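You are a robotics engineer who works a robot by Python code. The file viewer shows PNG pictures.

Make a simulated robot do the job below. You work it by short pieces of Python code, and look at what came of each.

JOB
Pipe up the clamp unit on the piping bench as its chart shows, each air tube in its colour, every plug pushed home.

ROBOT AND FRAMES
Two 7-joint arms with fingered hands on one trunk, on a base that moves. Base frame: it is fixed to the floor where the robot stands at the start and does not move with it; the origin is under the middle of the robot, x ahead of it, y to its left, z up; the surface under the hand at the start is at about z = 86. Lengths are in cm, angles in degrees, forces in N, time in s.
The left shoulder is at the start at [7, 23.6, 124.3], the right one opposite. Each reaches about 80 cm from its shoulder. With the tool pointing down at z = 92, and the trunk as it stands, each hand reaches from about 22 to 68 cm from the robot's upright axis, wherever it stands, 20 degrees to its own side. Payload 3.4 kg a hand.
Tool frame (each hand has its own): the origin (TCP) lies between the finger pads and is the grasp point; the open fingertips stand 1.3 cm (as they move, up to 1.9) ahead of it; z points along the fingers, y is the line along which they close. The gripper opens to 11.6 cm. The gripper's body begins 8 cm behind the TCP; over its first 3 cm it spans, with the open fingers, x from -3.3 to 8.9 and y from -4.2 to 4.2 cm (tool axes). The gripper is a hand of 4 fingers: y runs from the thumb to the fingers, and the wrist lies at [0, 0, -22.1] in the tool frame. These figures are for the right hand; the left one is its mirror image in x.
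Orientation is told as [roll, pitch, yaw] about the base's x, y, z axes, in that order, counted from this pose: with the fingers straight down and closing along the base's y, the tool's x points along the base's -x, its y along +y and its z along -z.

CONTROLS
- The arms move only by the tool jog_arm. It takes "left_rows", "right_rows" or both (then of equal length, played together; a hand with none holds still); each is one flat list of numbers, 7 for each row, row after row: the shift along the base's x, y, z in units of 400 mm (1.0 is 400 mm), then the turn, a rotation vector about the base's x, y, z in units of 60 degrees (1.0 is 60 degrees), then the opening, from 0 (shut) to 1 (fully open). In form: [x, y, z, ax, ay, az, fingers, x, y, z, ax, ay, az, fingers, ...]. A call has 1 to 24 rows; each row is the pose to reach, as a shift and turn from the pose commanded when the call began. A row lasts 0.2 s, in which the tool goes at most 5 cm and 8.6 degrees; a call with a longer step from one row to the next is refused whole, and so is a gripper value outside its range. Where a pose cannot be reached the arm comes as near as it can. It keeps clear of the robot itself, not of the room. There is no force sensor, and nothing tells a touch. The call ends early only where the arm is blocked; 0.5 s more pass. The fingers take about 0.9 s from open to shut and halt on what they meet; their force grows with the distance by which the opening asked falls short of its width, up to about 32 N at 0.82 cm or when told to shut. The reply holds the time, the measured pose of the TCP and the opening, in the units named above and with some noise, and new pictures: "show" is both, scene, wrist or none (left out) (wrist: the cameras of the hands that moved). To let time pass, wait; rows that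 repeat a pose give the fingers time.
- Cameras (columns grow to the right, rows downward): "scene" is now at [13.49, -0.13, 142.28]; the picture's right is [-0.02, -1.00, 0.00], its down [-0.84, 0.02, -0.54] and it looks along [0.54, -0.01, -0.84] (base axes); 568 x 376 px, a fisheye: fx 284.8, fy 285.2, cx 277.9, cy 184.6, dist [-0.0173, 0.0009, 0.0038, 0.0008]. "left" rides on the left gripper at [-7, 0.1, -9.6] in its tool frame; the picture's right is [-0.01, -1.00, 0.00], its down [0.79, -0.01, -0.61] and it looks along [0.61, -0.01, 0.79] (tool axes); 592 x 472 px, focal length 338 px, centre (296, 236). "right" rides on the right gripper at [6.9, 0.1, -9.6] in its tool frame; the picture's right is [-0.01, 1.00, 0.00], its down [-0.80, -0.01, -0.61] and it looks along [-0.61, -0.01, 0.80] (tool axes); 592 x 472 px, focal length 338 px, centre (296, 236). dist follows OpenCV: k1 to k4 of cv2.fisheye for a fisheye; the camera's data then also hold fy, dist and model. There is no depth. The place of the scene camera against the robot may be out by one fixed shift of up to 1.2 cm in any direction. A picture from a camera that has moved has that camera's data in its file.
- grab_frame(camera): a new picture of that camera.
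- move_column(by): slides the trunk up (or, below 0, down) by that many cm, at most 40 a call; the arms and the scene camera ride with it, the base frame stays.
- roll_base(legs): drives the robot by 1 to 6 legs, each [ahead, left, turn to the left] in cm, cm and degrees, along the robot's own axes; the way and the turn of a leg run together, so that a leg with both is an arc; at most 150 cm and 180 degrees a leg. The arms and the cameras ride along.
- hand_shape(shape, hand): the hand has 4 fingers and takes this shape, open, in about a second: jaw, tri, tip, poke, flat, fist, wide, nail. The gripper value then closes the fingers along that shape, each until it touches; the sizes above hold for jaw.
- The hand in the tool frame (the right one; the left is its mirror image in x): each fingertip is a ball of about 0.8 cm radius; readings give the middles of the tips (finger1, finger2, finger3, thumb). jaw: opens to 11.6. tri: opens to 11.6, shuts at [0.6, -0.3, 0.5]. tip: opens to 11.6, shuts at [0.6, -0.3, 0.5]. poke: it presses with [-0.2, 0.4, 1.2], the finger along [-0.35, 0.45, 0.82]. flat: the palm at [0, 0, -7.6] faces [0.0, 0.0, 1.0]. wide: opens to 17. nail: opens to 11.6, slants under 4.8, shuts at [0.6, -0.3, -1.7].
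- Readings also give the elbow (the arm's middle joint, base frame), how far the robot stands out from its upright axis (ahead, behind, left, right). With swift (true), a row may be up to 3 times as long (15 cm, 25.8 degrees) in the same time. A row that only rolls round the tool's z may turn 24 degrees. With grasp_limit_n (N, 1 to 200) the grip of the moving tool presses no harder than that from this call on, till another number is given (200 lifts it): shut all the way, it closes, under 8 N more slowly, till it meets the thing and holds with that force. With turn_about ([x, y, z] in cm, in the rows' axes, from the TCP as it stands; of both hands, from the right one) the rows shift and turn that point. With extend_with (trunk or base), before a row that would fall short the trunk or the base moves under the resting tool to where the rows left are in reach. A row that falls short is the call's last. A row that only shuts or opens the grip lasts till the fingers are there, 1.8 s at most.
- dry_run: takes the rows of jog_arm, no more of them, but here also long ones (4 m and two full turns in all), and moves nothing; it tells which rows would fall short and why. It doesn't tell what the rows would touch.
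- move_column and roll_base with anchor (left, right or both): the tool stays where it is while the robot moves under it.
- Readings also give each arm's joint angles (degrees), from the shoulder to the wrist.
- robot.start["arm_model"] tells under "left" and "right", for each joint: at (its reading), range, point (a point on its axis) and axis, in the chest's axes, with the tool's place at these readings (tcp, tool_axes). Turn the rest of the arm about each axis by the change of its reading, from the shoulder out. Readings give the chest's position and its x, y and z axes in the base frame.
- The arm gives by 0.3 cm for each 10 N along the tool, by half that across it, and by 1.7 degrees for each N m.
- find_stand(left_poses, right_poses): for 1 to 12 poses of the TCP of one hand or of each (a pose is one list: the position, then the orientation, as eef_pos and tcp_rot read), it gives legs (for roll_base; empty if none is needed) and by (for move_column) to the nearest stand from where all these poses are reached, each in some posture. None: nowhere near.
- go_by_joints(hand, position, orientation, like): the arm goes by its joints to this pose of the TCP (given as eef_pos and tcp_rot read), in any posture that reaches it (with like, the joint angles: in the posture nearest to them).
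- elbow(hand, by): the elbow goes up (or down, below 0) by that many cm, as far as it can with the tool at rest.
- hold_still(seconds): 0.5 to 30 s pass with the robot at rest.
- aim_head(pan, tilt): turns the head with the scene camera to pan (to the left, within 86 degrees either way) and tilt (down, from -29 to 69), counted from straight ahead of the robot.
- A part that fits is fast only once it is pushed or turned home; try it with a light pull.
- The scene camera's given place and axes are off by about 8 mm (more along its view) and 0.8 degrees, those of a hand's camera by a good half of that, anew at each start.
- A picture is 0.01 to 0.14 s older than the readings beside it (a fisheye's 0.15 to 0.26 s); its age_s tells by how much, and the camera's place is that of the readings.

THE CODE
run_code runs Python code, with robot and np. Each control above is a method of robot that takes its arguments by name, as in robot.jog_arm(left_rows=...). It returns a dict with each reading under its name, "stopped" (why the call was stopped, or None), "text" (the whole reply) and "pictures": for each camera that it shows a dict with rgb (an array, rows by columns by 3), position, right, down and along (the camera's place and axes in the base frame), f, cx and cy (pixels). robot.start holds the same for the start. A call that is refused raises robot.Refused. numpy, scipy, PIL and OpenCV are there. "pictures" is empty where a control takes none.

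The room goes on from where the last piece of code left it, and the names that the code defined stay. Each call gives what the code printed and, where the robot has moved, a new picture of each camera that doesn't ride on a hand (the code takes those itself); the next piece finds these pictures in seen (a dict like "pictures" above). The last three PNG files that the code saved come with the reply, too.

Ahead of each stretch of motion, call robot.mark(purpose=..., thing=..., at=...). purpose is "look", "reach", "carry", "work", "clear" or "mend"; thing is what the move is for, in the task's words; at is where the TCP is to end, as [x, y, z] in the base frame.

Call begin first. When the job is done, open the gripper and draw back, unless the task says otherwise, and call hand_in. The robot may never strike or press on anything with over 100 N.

Request:
begin()

```text
The code runs in /workdir/runs/start0.
time_s: 0.0
left_eef_pos: [39.21, 20.81, 117.56]
left_tcp_rot: [-0.1, 0.0, 0.1]
left_opening: 11.6
left_shape: jaw
left_fingertips: [[-1.93, 6.56, 0.48], [1.87, 6.53, 0.5], [1.92, -6.54, 0.53], [-1.86, -6.63, 0.4]]
left_joint angles: [92.0, 54.1, -62.7, 115.7, -75.4, 115.2, -24.7]
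left_elbow: [24.8, 44.04, 126.26]
right_eef_pos: [31.05, -15.67, 124.02]
right_tcp_rot: [0.2, 0.0, 0.0]
right_opening: 11.6
right_shape: jaw
right_fingertips: [[1.93, 6.58, 0.49], [-1.85, 6.63, 0.45], [-1.89, -6.65, 0.46], [1.92, -6.59, 0.42]]
right_joint angles: [-0.8, 145.9, 38.9, 121.6, -26.8, 81.6, 138.2]
right_elbow: [9.51, -37.47, 148.11]
trunk travel left (down, up): [-75.0, 19.0]
robot x, y, heading: [0.21, 0.12, 0.0]
stands out: [48.7, 26.3, 51.5, 44.8]
chest position: [0.16, -0.01, 124.34]
chest axes: [[1.0, 0.0, -0.0019], [0.0, 1.0, -0.0003], [0.0019, 0.0003, 1.0]]
head pan, tilt: [-1.2, 57.0]
at 0 s; pictures: scene
```

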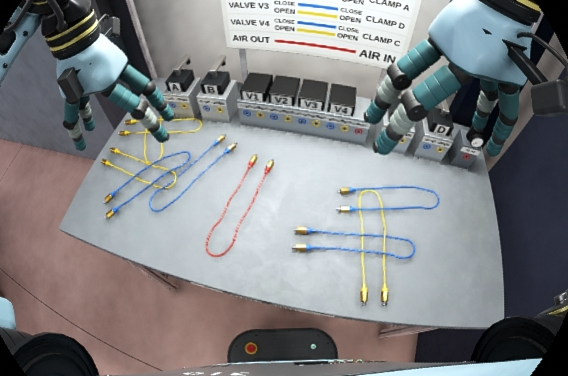

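```python
from PIL import Image
import cv2, json
print(robot.start.keys())
print(robot.start['text'])
print(robot.start['arm_model'])
P={}
for c in ['scene','left','right']:
    r=robot.grab_frame(camera=c)
    p=r['pictures'][c]; P[c]=p
    print(c,{k:v for k,v in p.items() if k!='rgb'})
    im=Image.fromarray(p['rgb']); im=im.resize((im.width*2,im.height*2),Image.LANCZOS); im.save(f'{c}.png')
```

```text
dict_keys(['stopped', 'text', 'time_s', 'left_eef_pos', 'left_tcp_rot', 'left_opening', 'left_shape', 'left_fingertips', 'left_joint angles', 'left_elbow', 'right_eef_pos', 'right_tcp_rot', 'right_opening', 'right_shape', 'right_fingertips', 'right_joint angles', 'right_elbow', 'trunk travel left (down, up)', 'robot x, y, heading', 'stands out', 'chest position', 'chest axes', 'head pan, tilt', 'pictures', 'arm_model'])
time_s: 0.0
left_eef_pos: [39.21, 20.81, 117.56]
left_tcp_rot: [-0.1, 0.0, 0.1]
left_opening: 11.6
left_shape: jaw
left_fingertips: [[-1.93, 6.56, 0.48], [1.87, 6.53, 0.5], [1.92, -6.54, 0.53], [-1.86, -6.63, 0.4]]
left_joint angles: [92.0, 54.1, -62.7, 115.7, -75.4, 115.2, -24.7]
left_elbow: [24.8, 44.04, 126.26]
right_eef_pos: [31.05, -15.67, 124.02]
right_tcp_rot: [0.2, 0.0, 0.0]
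right_opening: 11.6
right_shape: jaw
right_fingertips: [[1.93, 6.58, 0.49], [-1.85, 6.63, 0.45], [-1.89, -6.65, 0.46], [1.92, -6.59, 0.42]]
right_joint angles: [-0.8, 145.9, 38.9, 121.6, -26.8, 81.6, 138.2]
right_elbow: [9.51, -37.47, 148.11]
trunk travel left (down, up): [-75.0, 19.0]
robot x, y, heading: [0.21, 0.12, 0.0]
stands out: [48.7, 26.3, 51.5, 44.8]
chest position: [0.16, -0.01, 124.34]
chest axes: [[1.0, 0.0, -0.0019], [0.0, 1.0, -0.0003], [0.0019, 0.0003, 1.0]]
head pan, tilt: [-1.2, 57.0]
{'left': {'at': [92.0, 54.13, -62.74, 115.75, -75.38, 115.17, -24.71], 'range': [[-66.0, 170.0], [-23.0, 147.0], [-147.0, 147.0], [2.0, 144.0], [-164.0, 164.0], [-115.0, 115.0], [-172.0, 172.0]], 'point': [[6.76, 16.88, 0.03], [6.76, 23.57, 0.03], [11.56, 30.22, 0.21], [24.79, 44.24, 2.01], [30.86, 37.71, 6.81], [38.68, 20.76, 15.62], [38.69, 20.76, 10.12]], 'axis': [[0.0, -1.0, -0.0003], [-0.0368, -0.0003, 0.9993], [-0.5856, -0.8103, -0.0218], [0.4036, -0.2681, -0.8748], [-0.3789, 0.8213, -0.4265], [0.9077, 0.4196, 0.0017], [-0.0021, 0.0005, 1.0]], 'slides': [False, False, False, False, False, False, False], 'tcp': [38.72, 20.75, -6.53], 'tool_axes': [[-1.0, -0.0018, -0.0021], [-0.0018, 1.0, -0.0005], [0.0021, -0.0005, -1.0]]}, 'right': {'at': [-0.81, 145.88, 38.93, 121.56, -26.78, 81.63, 138.21], 'range': [[-66.0, 170.0], [-23.0, 147.0], [-147.0, 147.0], [2.0, 144.0], [-164.0, 164.0], [-115.0, 115.0], [-172.0, 172.0]], 'point': [[6.76, -16.95, 0.02], [6.76, -23.64, 0.02], [6.84, -28.25, 6.81], [9.28, -37.5, 23.64], [16.9, -30.93, 24.8], [30.54, -15.73, 21.9], [30.57, -15.71, 16.4]], 'axis': [[0.0, -1.0, -0.0003], [-0.9999, 0.0, 0.0122], [0.0101, -0.5611, 0.8277], [-0.623, 0.6439, 0.4442], [0.6612, 0.7369, -0.1408], [-0.7445, 0.6676, -0.0021], [0.0048, 0.0022, -1.0]], 'slides':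 [False, False, False, False, False, False, False], 'tcp': [30.65, -15.68, -0.24], 'tool_axes': [[-1.0, 0.0015, -0.0048], [0.0015, 1.0, 0.0022], [0.0048, 0.0022, -1.0]]}}
scene {'position': array([ 1.3490e+01, -1.3000e-01,  1.4228e+02]), 'right': array([-2.020e-02, -9.998e-01,  3.000e-04]), 'down': array([-0.8399,  0.0168, -0.5425]), 'along': array([ 0.5424, -0.0113, -0.84  ]), 'f': 284.8, 'cx': 277.9, 'cy': 184.6, 'fy': 285.2, 'dist': array([-0.0173,  0.0009,  0.0038,  0.0008]), 'model': 'fisheye', 'age_s': 0.228}
left {'position': array([ 46.19,  20.81, 127.33]), 'right': array([ 1.120e-02, -9.999e-01, -3.000e-04]), 'down': array([-0.7938, -0.0091,  0.6082]), 'along': array([-0.6081, -0.0066, -0.7938]), 'f': 338.4, 'cx': 296.0, 'cy': 236.0, 'age_s': 0.025}
right {'position': array([ 24.24, -15.5 , 133.67]), 'right': array([0.0106, 0.9999, 0.0024]), 'down': array([ 0.7932, -0.0099,  0.6088]), 'along': array([ 0.6088, -0.0045, -0.7933]), 'f': 338.4, 'cx': 296.0, 'cy': 236.0, 'age_s': 0.039}
at 0 s; pictures: scene.png, left.png, right.png
```

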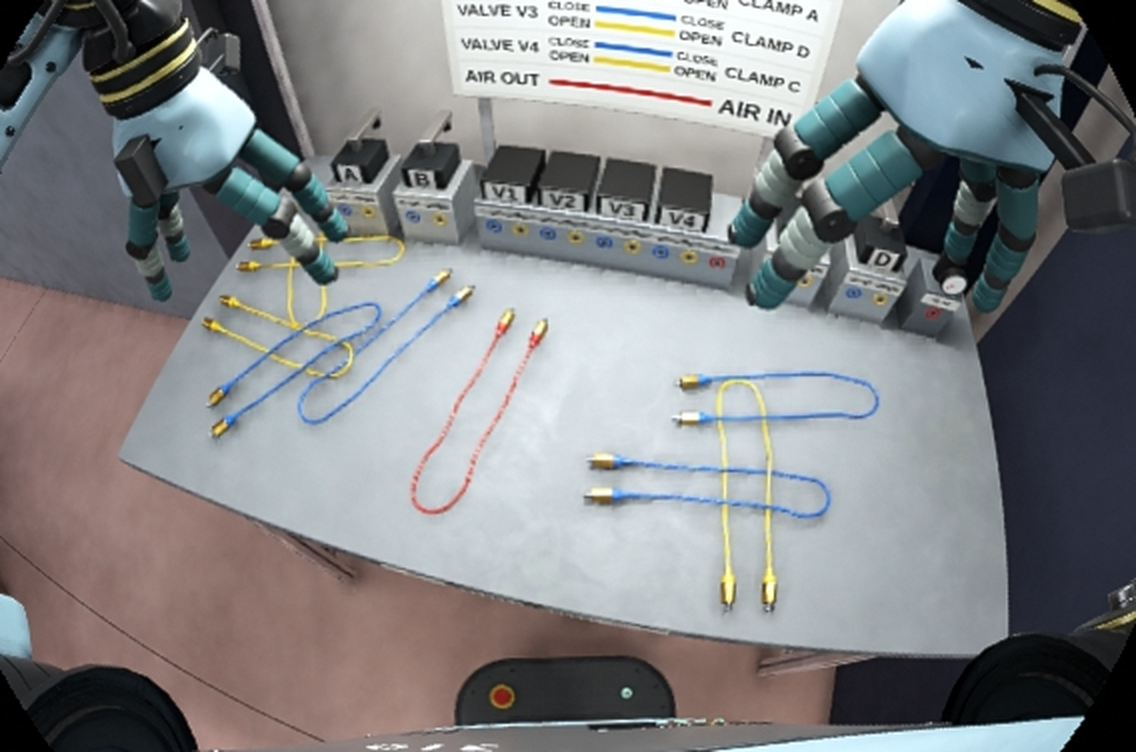

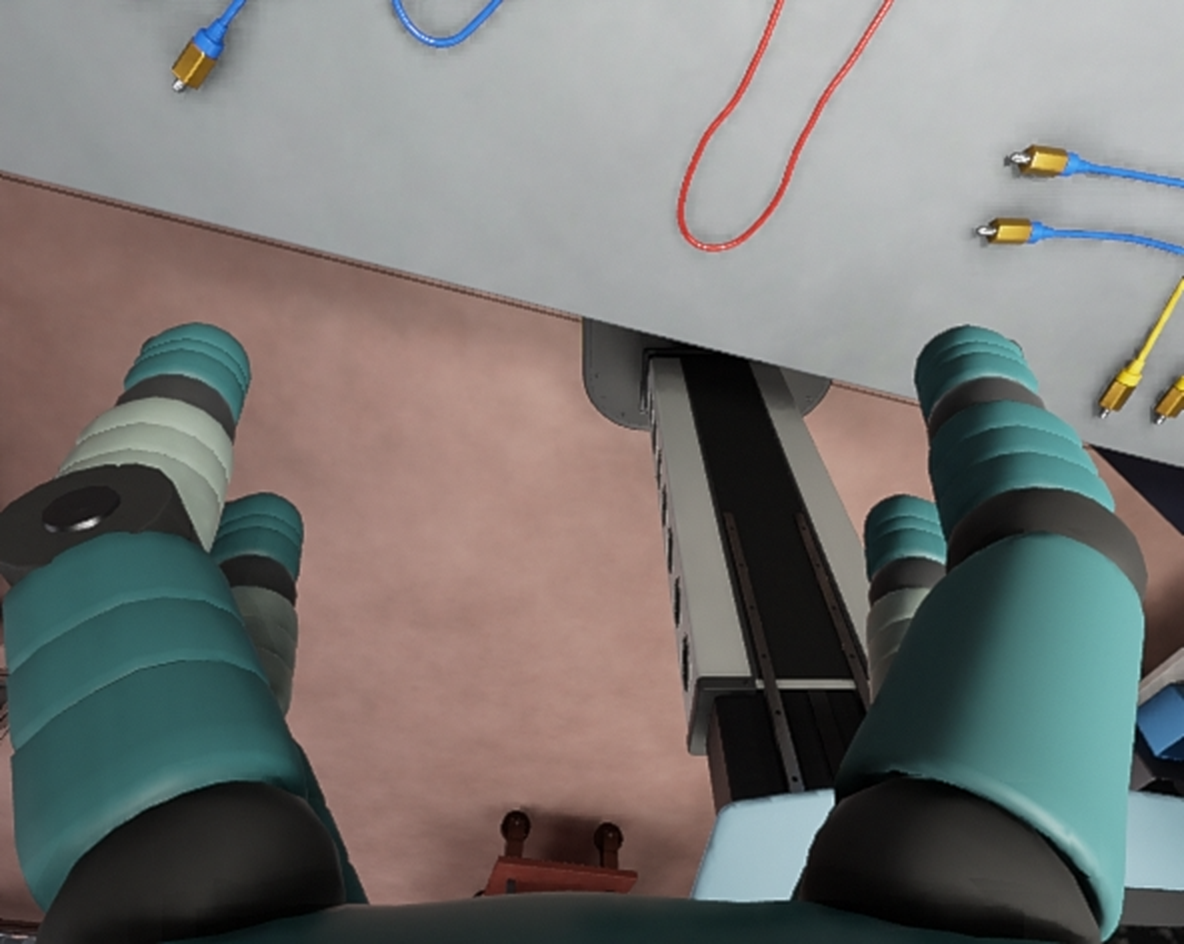

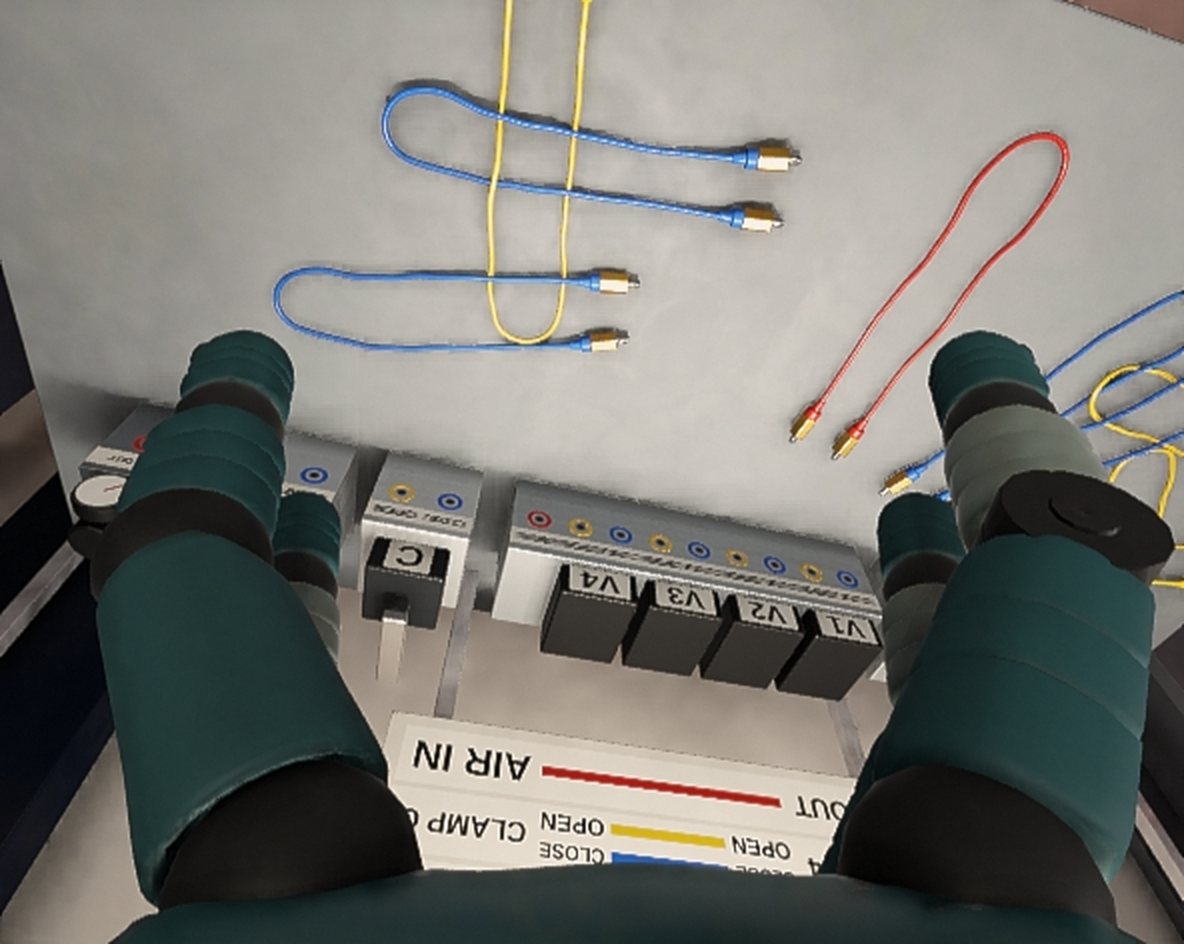

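```python
P0=dict(P)
robot.mark(purpose="look",thing="chart",at=[31.05,-15.67,124.02])
r=robot.aim_head(pan=-3,tilt=35)
print(r['text'])
r=robot.grab_frame(camera='scene')
p=r['pictures']['scene'];P1=p
print({k:v for k,v in p.items() if k!='rgb'})
def show(p,name,box=None,s=2):
    im=Image.fromarray(p['rgb'] if isinstance(p,dict) else p)
    if box: im=im.crop(box)
    im=im.resize((int(im.width*s),int(im.height*s)),Image.BICUBIC); im.save(name)
show(p,'a.png',(180,0,460,200),4)
show(p,'b.png',(120,150,520,330),3)
```

```text
time_s: 1.3
left_eef_pos: [39.17, 20.8, 117.56]
left_tcp_rot: [-0.1, 0.1, 0.1]
left_opening: 11.6
left_shape: jaw
left_fingertips: [[-1.93, 6.56, 0.48], [1.87, 6.53, 0.5], [1.92, -6.54, 0.53], [-1.86, -6.63, 0.4]]
left_joint angles: [92.0, 54.1, -62.7, 115.8, -75.3, 115.2, -24.6]
left_elbow: [24.8, 44.04, 126.26]
right_eef_pos: [31.08, -15.63, 123.98]
right_tcp_rot: [0.2, 0.1, 0.0]
right_opening: 11.6
right_shape: jaw
right_fingertips: [[1.93, 6.58, 0.49], [-1.85, 6.63, 0.45], [-1.89, -6.65, 0.46], [1.92, -6.59, 0.42]]
right_joint angles: [-0.9, 146.0, 39.0, 121.5, -26.8, 81.6, 138.2]
right_elbow: [9.54, -37.39, 147.94]
trunk travel left (down, up): [-75.0, 19.0]
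robot x, y, heading: [0.21, 0.12, 0.0]
stands out: [48.7, 26.3, 51.6, 44.8]
chest position: [0.16, -0.01, 124.34]
chest axes: [[1.0, 0.0, -0.002], [0.0, 1.0, -0.0003], [0.002, 0.0003, 1.0]]
head pan, tilt: [-3.1, 35.0]
{'position': array([ 15.92,  -0.53, 145.96]), 'right': array([-5.370e-02, -9.986e-01,  4.000e-04]), 'down': array([-0.5737,  0.0305, -0.8185]), 'along': array([ 0.8173, -0.0442, -0.5745]), 'f': 284.8, 'cx': 277.9, 'cy': 184.6, 'fy': 285.2, 'dist': array([-0.0173,  0.0009,  0.0038,  0.0008]), 'model': 'fisheye', 'age_s': 0.25}
at 1 s; pictures: scene, a.png, b.png
```

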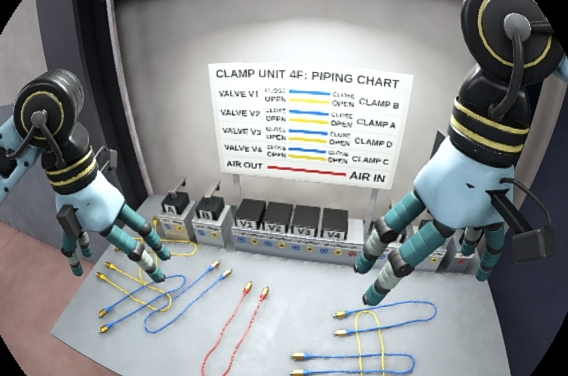

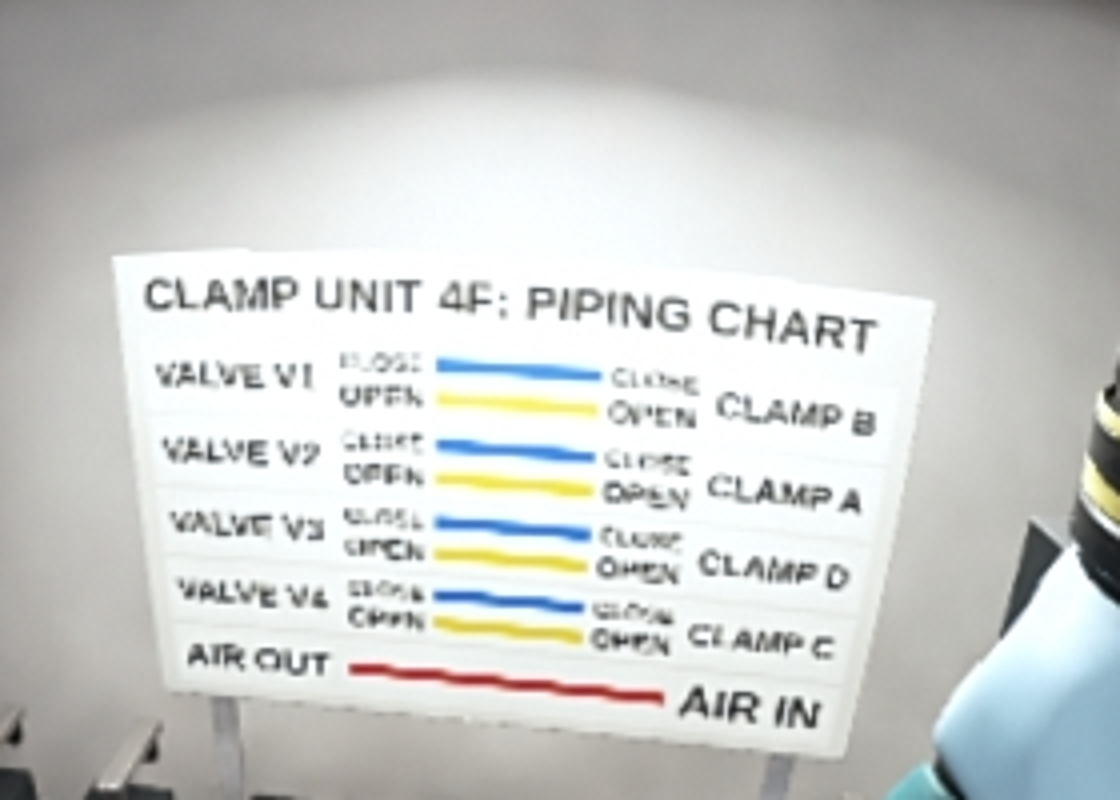

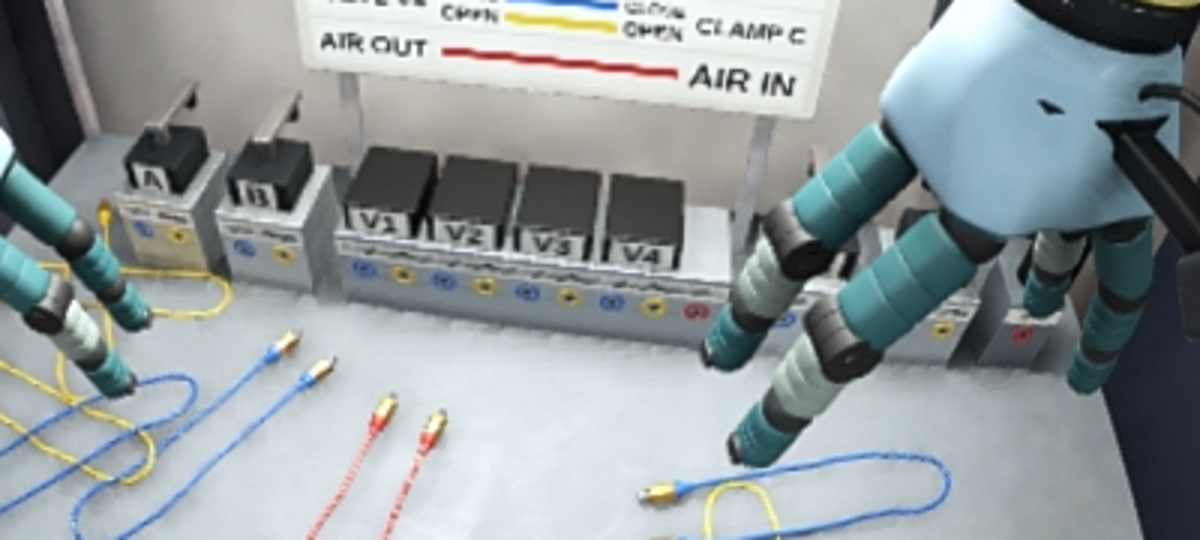

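```python
def ray(p,u,v):
    if p.get('model')=='fisheye':
        K=np.array([[p['f'],0,p['cx']],[0,p['fy'],p['cy']],[0,0,1]])
        xy=cv2.fisheye.undistortPoints(np.array([[[u,v]]],float),K,np.array(p['dist'],float))[0,0]
    else: xy=[(u-p['cx'])/p['f'],(v-p['cy'])/p['f']]
    d=xy[0]*np.array(p['right'])+xy[1]*np.array(p['down'])+np.array(p['along'])
    return np.array(p['position'],float),d/np.linalg.norm(d)
def proj(p,X):
    X=np.atleast_2d(np.array(X,float))-p['position']
    c=np.stack([X@p['right'],X@p['down'],X@p['along']],1)
    if p.get('model')=='fisheye':
        r=np.hypot(c[:,0],c[:,1]); th=np.arctan2(r,c[:,2]); k=p['dist']
        td=th*(1+k[0]*th**2+k[1]*th**4+k[2]*th**6+k[3]*th**8)
        s=td/np.maximum(r,1e-9)
        o=np.stack([p['cx']+p['f']*c[:,0]*s,p['cy']+p['fy']*c[:,1]*s],1)
    else: o=np.stack([p['cx']+p['f']*c[:,0]/c[:,2],p['cy']+p['f']*c[:,1]/c[:,2]],1)
    return o[0] if len(o)==1 else o
def onz(p,u,v,z):
    o,d=ray(p,u,v); return o+d*(z-o[2])/d[2]
def tri(*obs):
    A=np.zeros((3,3));b=np.zeros(3);R=[]
    for p,u,v in obs:
        o,d=ray(p,u,v);M=np.eye(3)-np.outer(d,d);A+=M;b+=M@o;R.append((o,M))
    X=np.linalg.solve(A,b)
    return X,[round(float(np.linalg.norm(M@(X-o))),2) for o,M in R]
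np.set_printoptions(precision=2,suppress=True,linewidth=150)
show(P0['right'],'a.png',(20,190,300,350),5)
show(P0['right'],'b.png',(240,180,520,350),5)
show(P1,'c.png',(80,170,250,340),6)
```

```text
at 1 s; pictures: a.png, b.png, c.png
```

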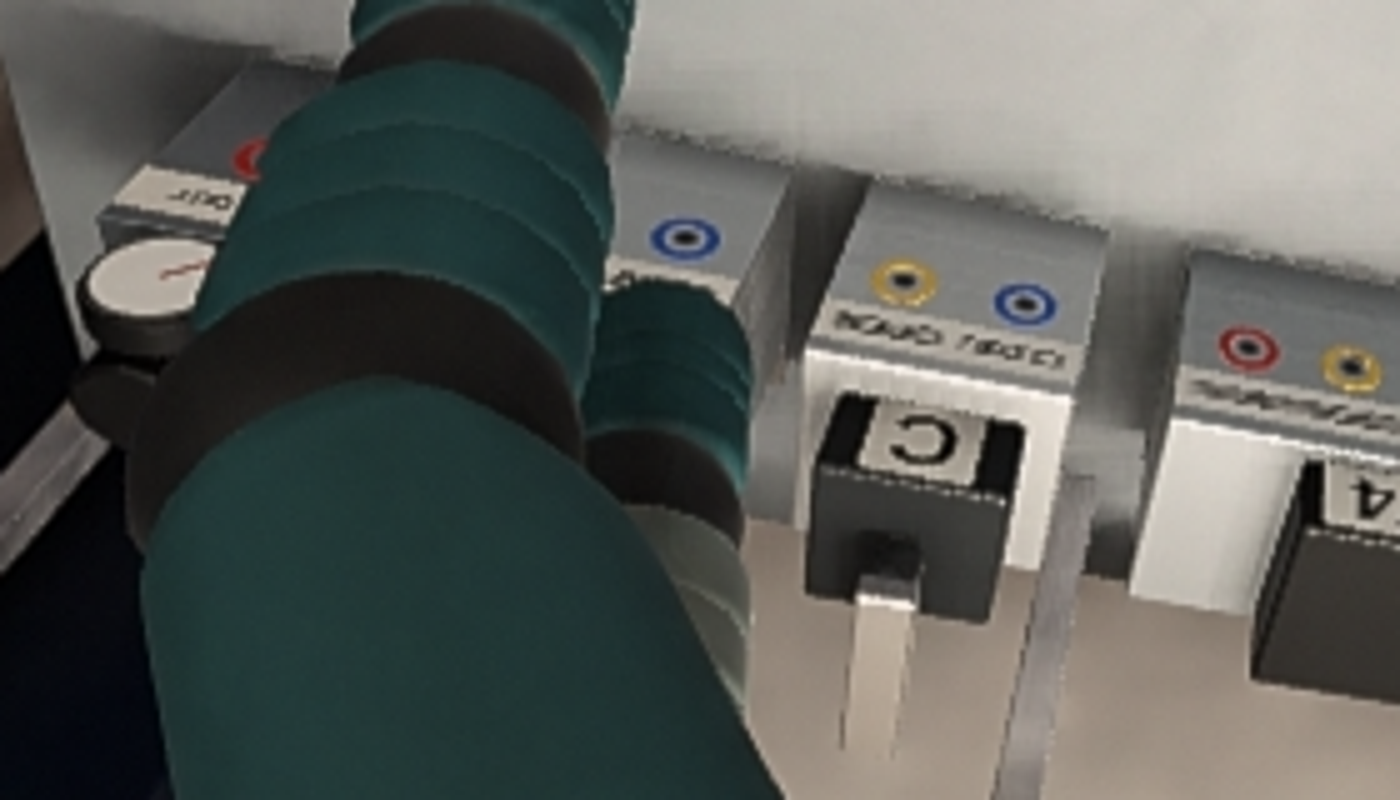

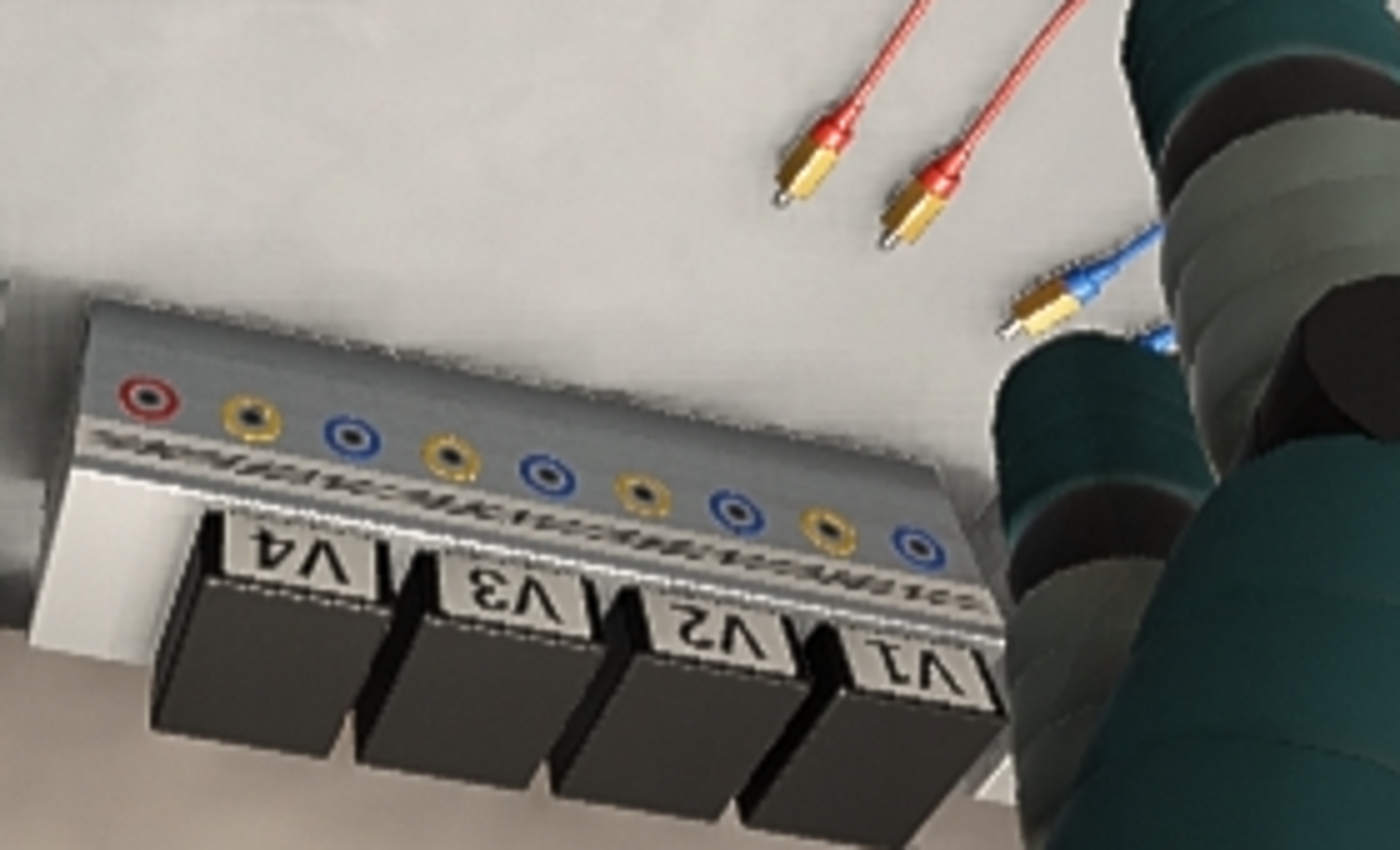

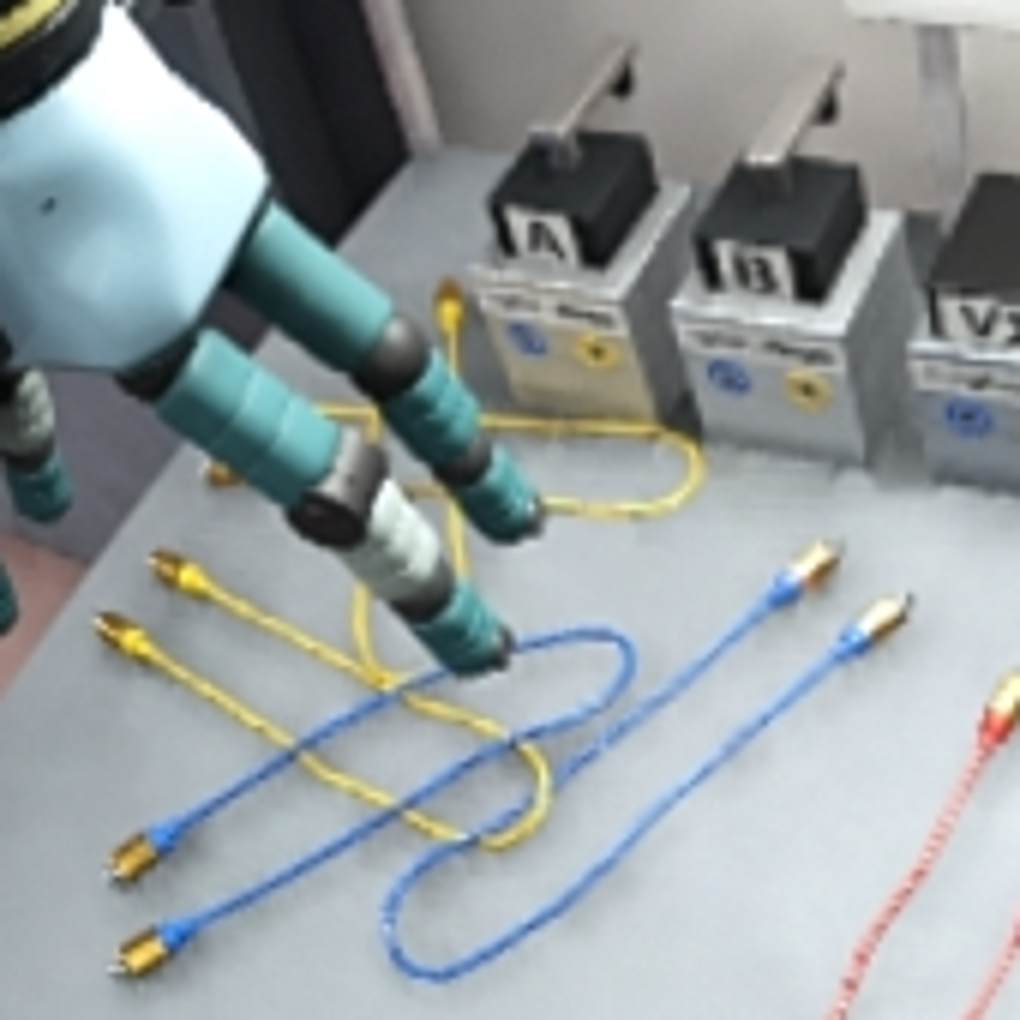

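```python
R0=P0['right'];S0=P0['scene'];L0=P0['left']
rp=[(918,548),(829,531),(737,512),(643,494),(548,475),(451,456),(352,437),(251,417),(149,398)]
rp=[(240+u/5-0.5,180+v/5-0.5) for u,v in rp]
show(S0,'a.png',(150,70,490,180),4)
show(P1,'b.png',(160,190,490,290),4)
# plugs
for nm,s,r,l in [('blueR1a',(601,461),(762,218),(1046,160)),('blueR1b',(599,496),(773,158),(1010,231))]:
    print(nm,tri((S0,s[0]/2,s[1]/2),(R0,r[0]/2,r[1]/2),(L0,l[0]/2,l[1]/2)),tri((R0,r[0]/2,r[1]/2),(L0,l[0]/2,l[1]/2)))
s0=[(494,226),(520,230),(549,234),(576,238),(604,242),(632,247),(660,252),(689,257),(717,263)]
for a,b in zip(rp,s0): print(tri((R0,*a),(S0,b[0]/2-.25,b[1]/2-.25)))
```

```text
blueR1a (array([37.71, -4.62, 87.55]), [0.84, 0.76, 0.5]) (array([37.92, -4.1 , 87.96]), [0.41, 0.41])
blueR1b (array([33.91, -4.29, 87.35]), [0.8, 0.85, 0.59]) (array([34.17, -3.8 , 87.78]), [0.54, 0.54])
(array([68.93,  6.9 , 91.4 ]), [0.02, 0.02])
(array([67.78,  3.45, 91.63]), [0.02, 0.02])
(array([65.87, -0.29, 92.57]), [0.0, 0.0])
(array([64.87, -3.65, 92.73]), [0.04, 0.04])
(array([63.53, -7.02, 93.23]), [0.1, 0.1])
(array([ 62.27, -10.32,  93.62]), [0.1, 0.1])
(array([ 61.03, -13.56,  94.03]), [0.12, 0.12])
(array([ 59.36, -16.72,  94.92]), [0.14, 0.14])
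(array([ 57.9 , -19.75,  95.58]), [0.09, 0.09])
at 1 s; pictures: a.png, b.png
```

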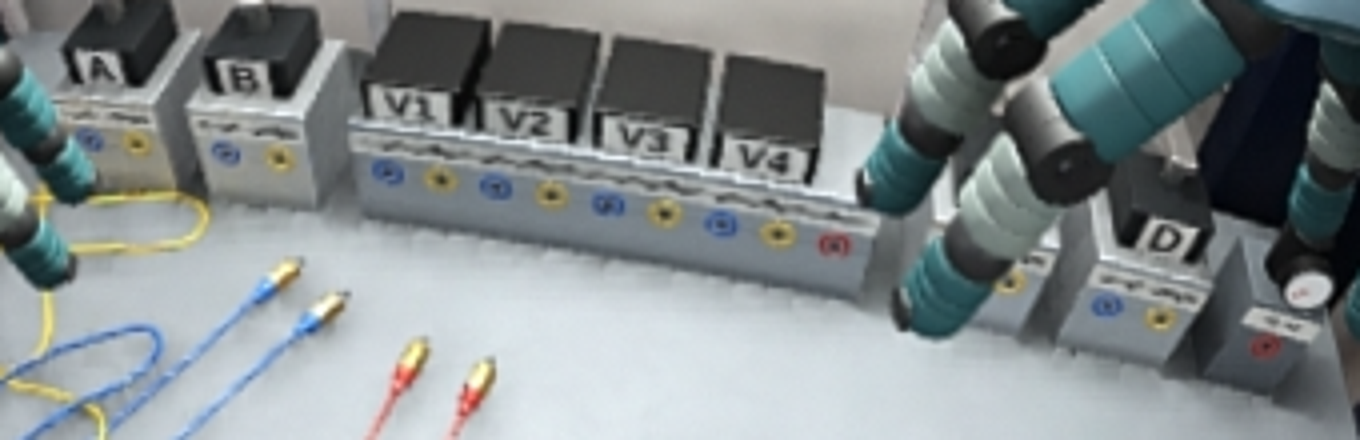

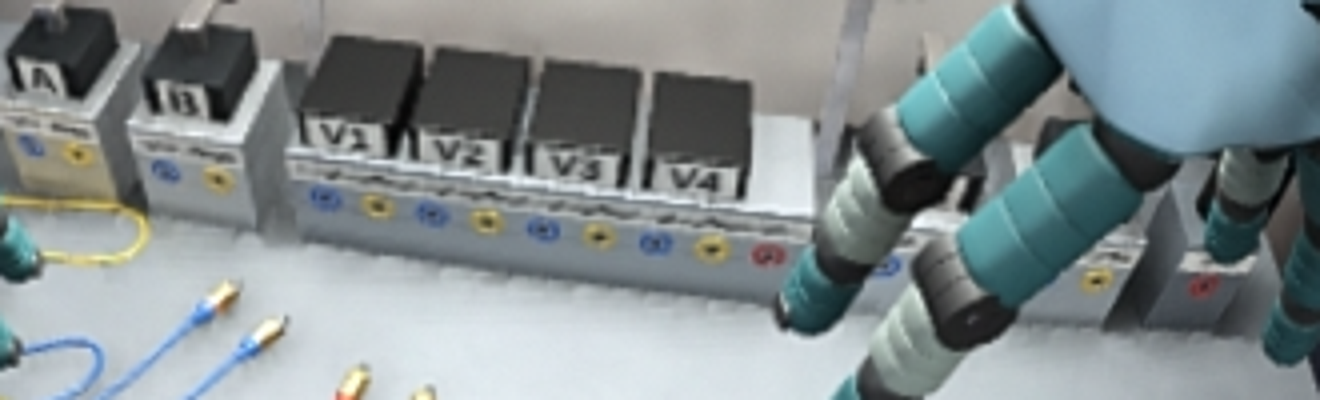

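```python
def topdown(p,z=86.5,xr=(15,90),yr=(-55,55),s=12,grid=True):
    xs=np.arange(xr[1],xr[0],-1/s);ys=np.arange(yr[1],yr[0],-1/s)
    X,Y=np.meshgrid(xs,ys,indexing='ij')
    uv=proj(p,np.stack([X.ravel(),Y.ravel(),np.full(X.size,z)],1)).reshape(*X.shape,2).astype(np.float32)
    im=cv2.remap(p['rgb'],uv[...,0],uv[...,1],cv2.INTER_CUBIC)
    if grid:
        for x in range(int(np.ceil(xr[0]/10)*10),int(xr[1])+1,10):
            r=int((xr[1]-x)*s); cv2.line(im,(0,r),(15,r),(255,0,255),1); cv2.putText(im,str(x),(2,r-2),0,0.45,(255,0,255),1)
            for y in range(int(np.ceil(yr[0]/10)*10),int(yr[1])+1,10):
                c=int((yr[1]-y)*s); cv2.drawMarker(im,(c,r),(255,0,255),0,7,1)
        for y in range(int(np.ceil(yr[0]/10)*10),int(yr[1])+1,10):
            c=int((yr[1]-y)*s); cv2.putText(im,str(y),(c-8,12),0,0.45,(255,0,255),1)
    return im
Image.fromarray(topdown(S0)).save('a.png')
Image.fromarray(topdown(P1)).save('b.png')
Image.fromarray(topdown(R0)).save('c.png')
```

```text
at 1 s; pictures: a.png, b.png, c.png
```

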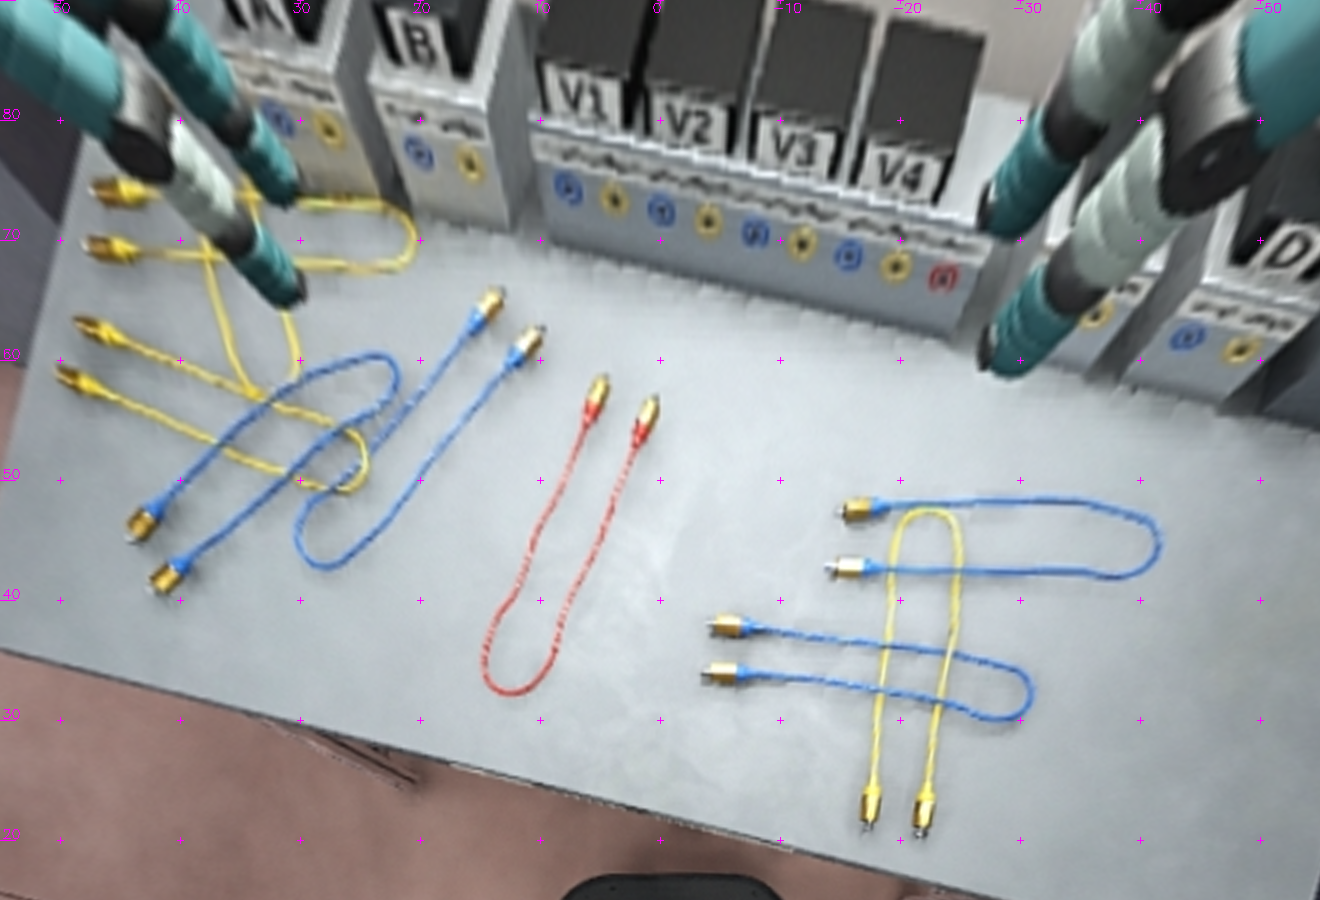

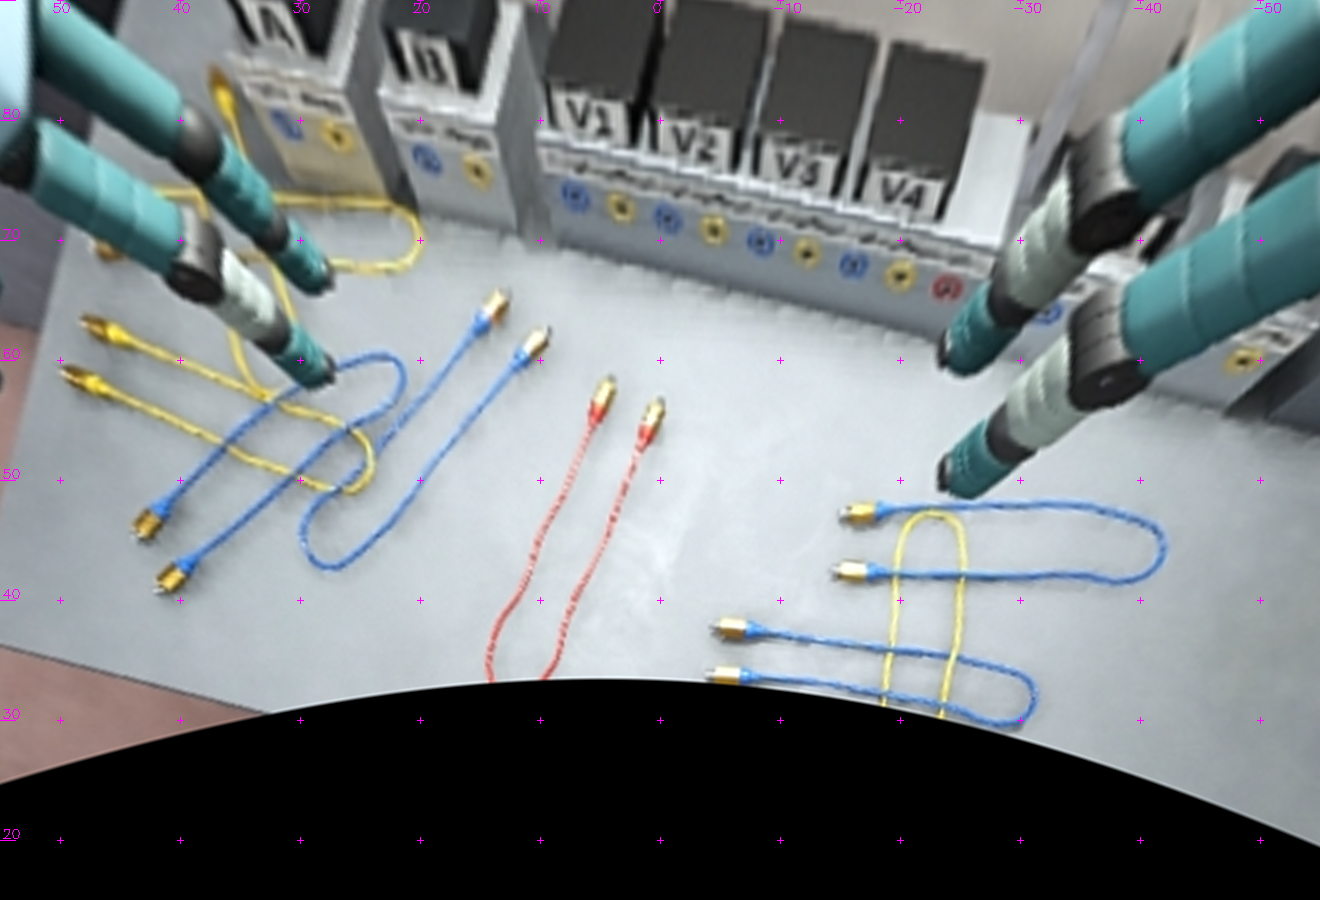

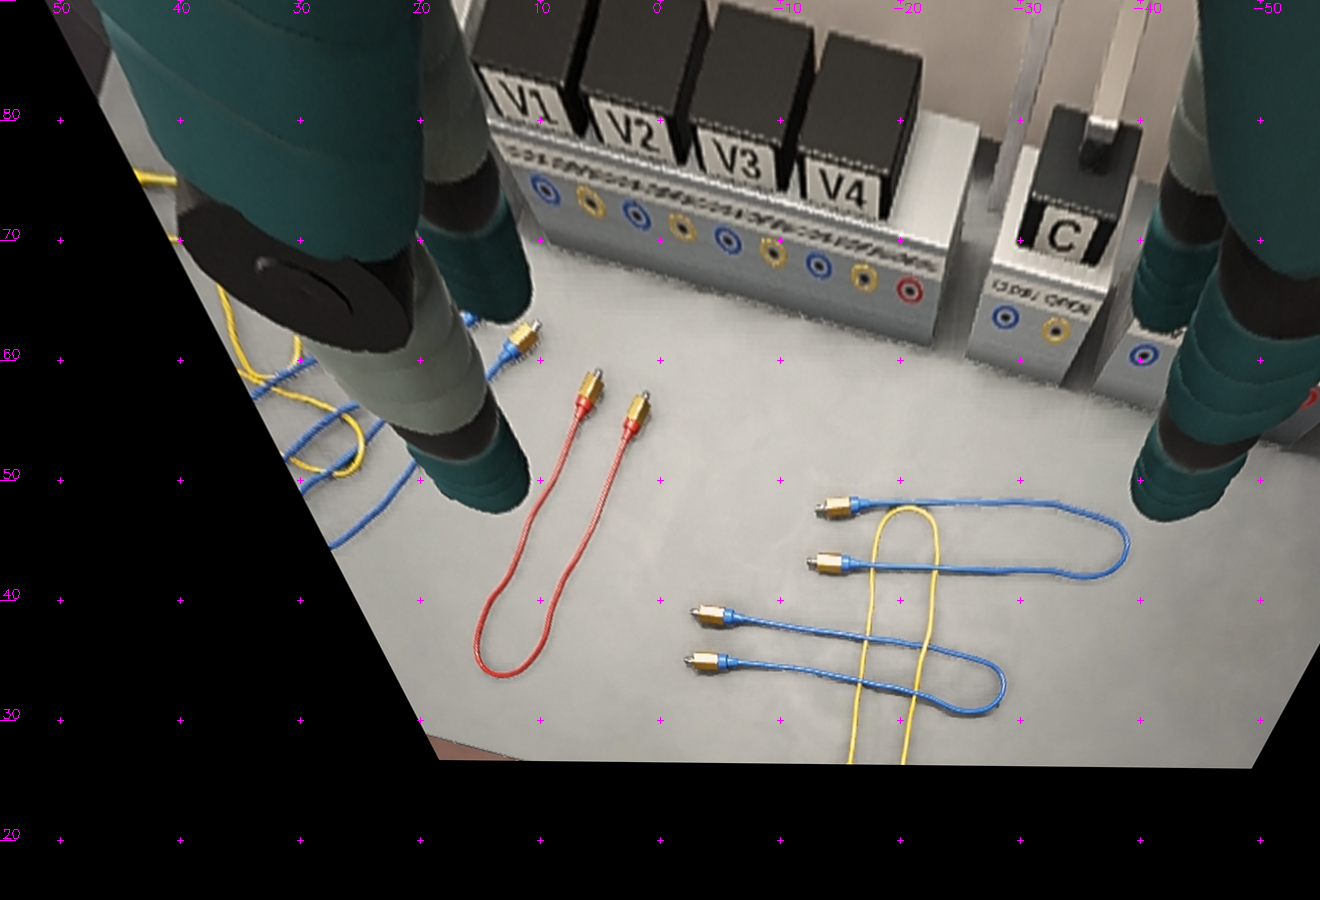

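```python
robot.mark(purpose="look",thing="air tubes and ports",at=[31.05,-15.67,124.02])
r=robot.aim_head(pan=-6,tilt=52)
robot.mark(purpose="reach",thing="red air tube plug",at=[56,1,87])
r=robot.hand_shape(shape='tip',hand='right')
print(r['text'])
R1=robot.grab_frame(camera='right')['pictures']['right']
S2=robot.grab_frame(camera='scene')['pictures']['scene']
show(R1,'a.png');show(S2,'b.png')
```

```text
time_s: 3.4
left_eef_pos: [39.17, 20.8, 117.56]
left_tcp_rot: [-0.1, 0.1, 0.1]
left_opening: 11.6
left_shape: jaw
left_fingertips: [[-1.93, 6.56, 0.48], [1.87, 6.53, 0.5], [1.92, -6.54, 0.53], [-1.86, -6.63, 0.4]]
left_joint angles: [92.0, 54.1, -62.7, 115.8, -75.3, 115.2, -24.6]
left_elbow: [24.8, 44.04, 126.26]
right_eef_pos: [31.08, -15.63, 123.98]
right_tcp_rot: [0.2, 0.1, 0.0]
right_opening: 11.6
right_shape: tip
right_fingertips: [[1.93, 6.58, 0.49], [-1.85, 6.63, 0.45], [-1.89, -6.65, 0.46], [1.92, -6.59, 0.42]]
right_joint angles: [-0.9, 146.0, 39.0, 121.5, -26.8, 81.6, 138.2]
right_elbow: [9.54, -37.39, 147.94]
trunk travel left (down, up): [-75.0, 19.0]
robot x, y, heading: [0.21, 0.12, 0.0]
stands out: [48.7, 26.3, 51.5, 44.8]
chest position: [0.16, -0.01, 124.34]
chest axes: [[1.0, 0.0, -0.0019], [0.0, 1.0, -0.0003], [0.0019, 0.0003, 1.0]]
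head pan, tilt: [-6.1, 52.0]
at 3 s; pictures: scene, a.png, b.png
```

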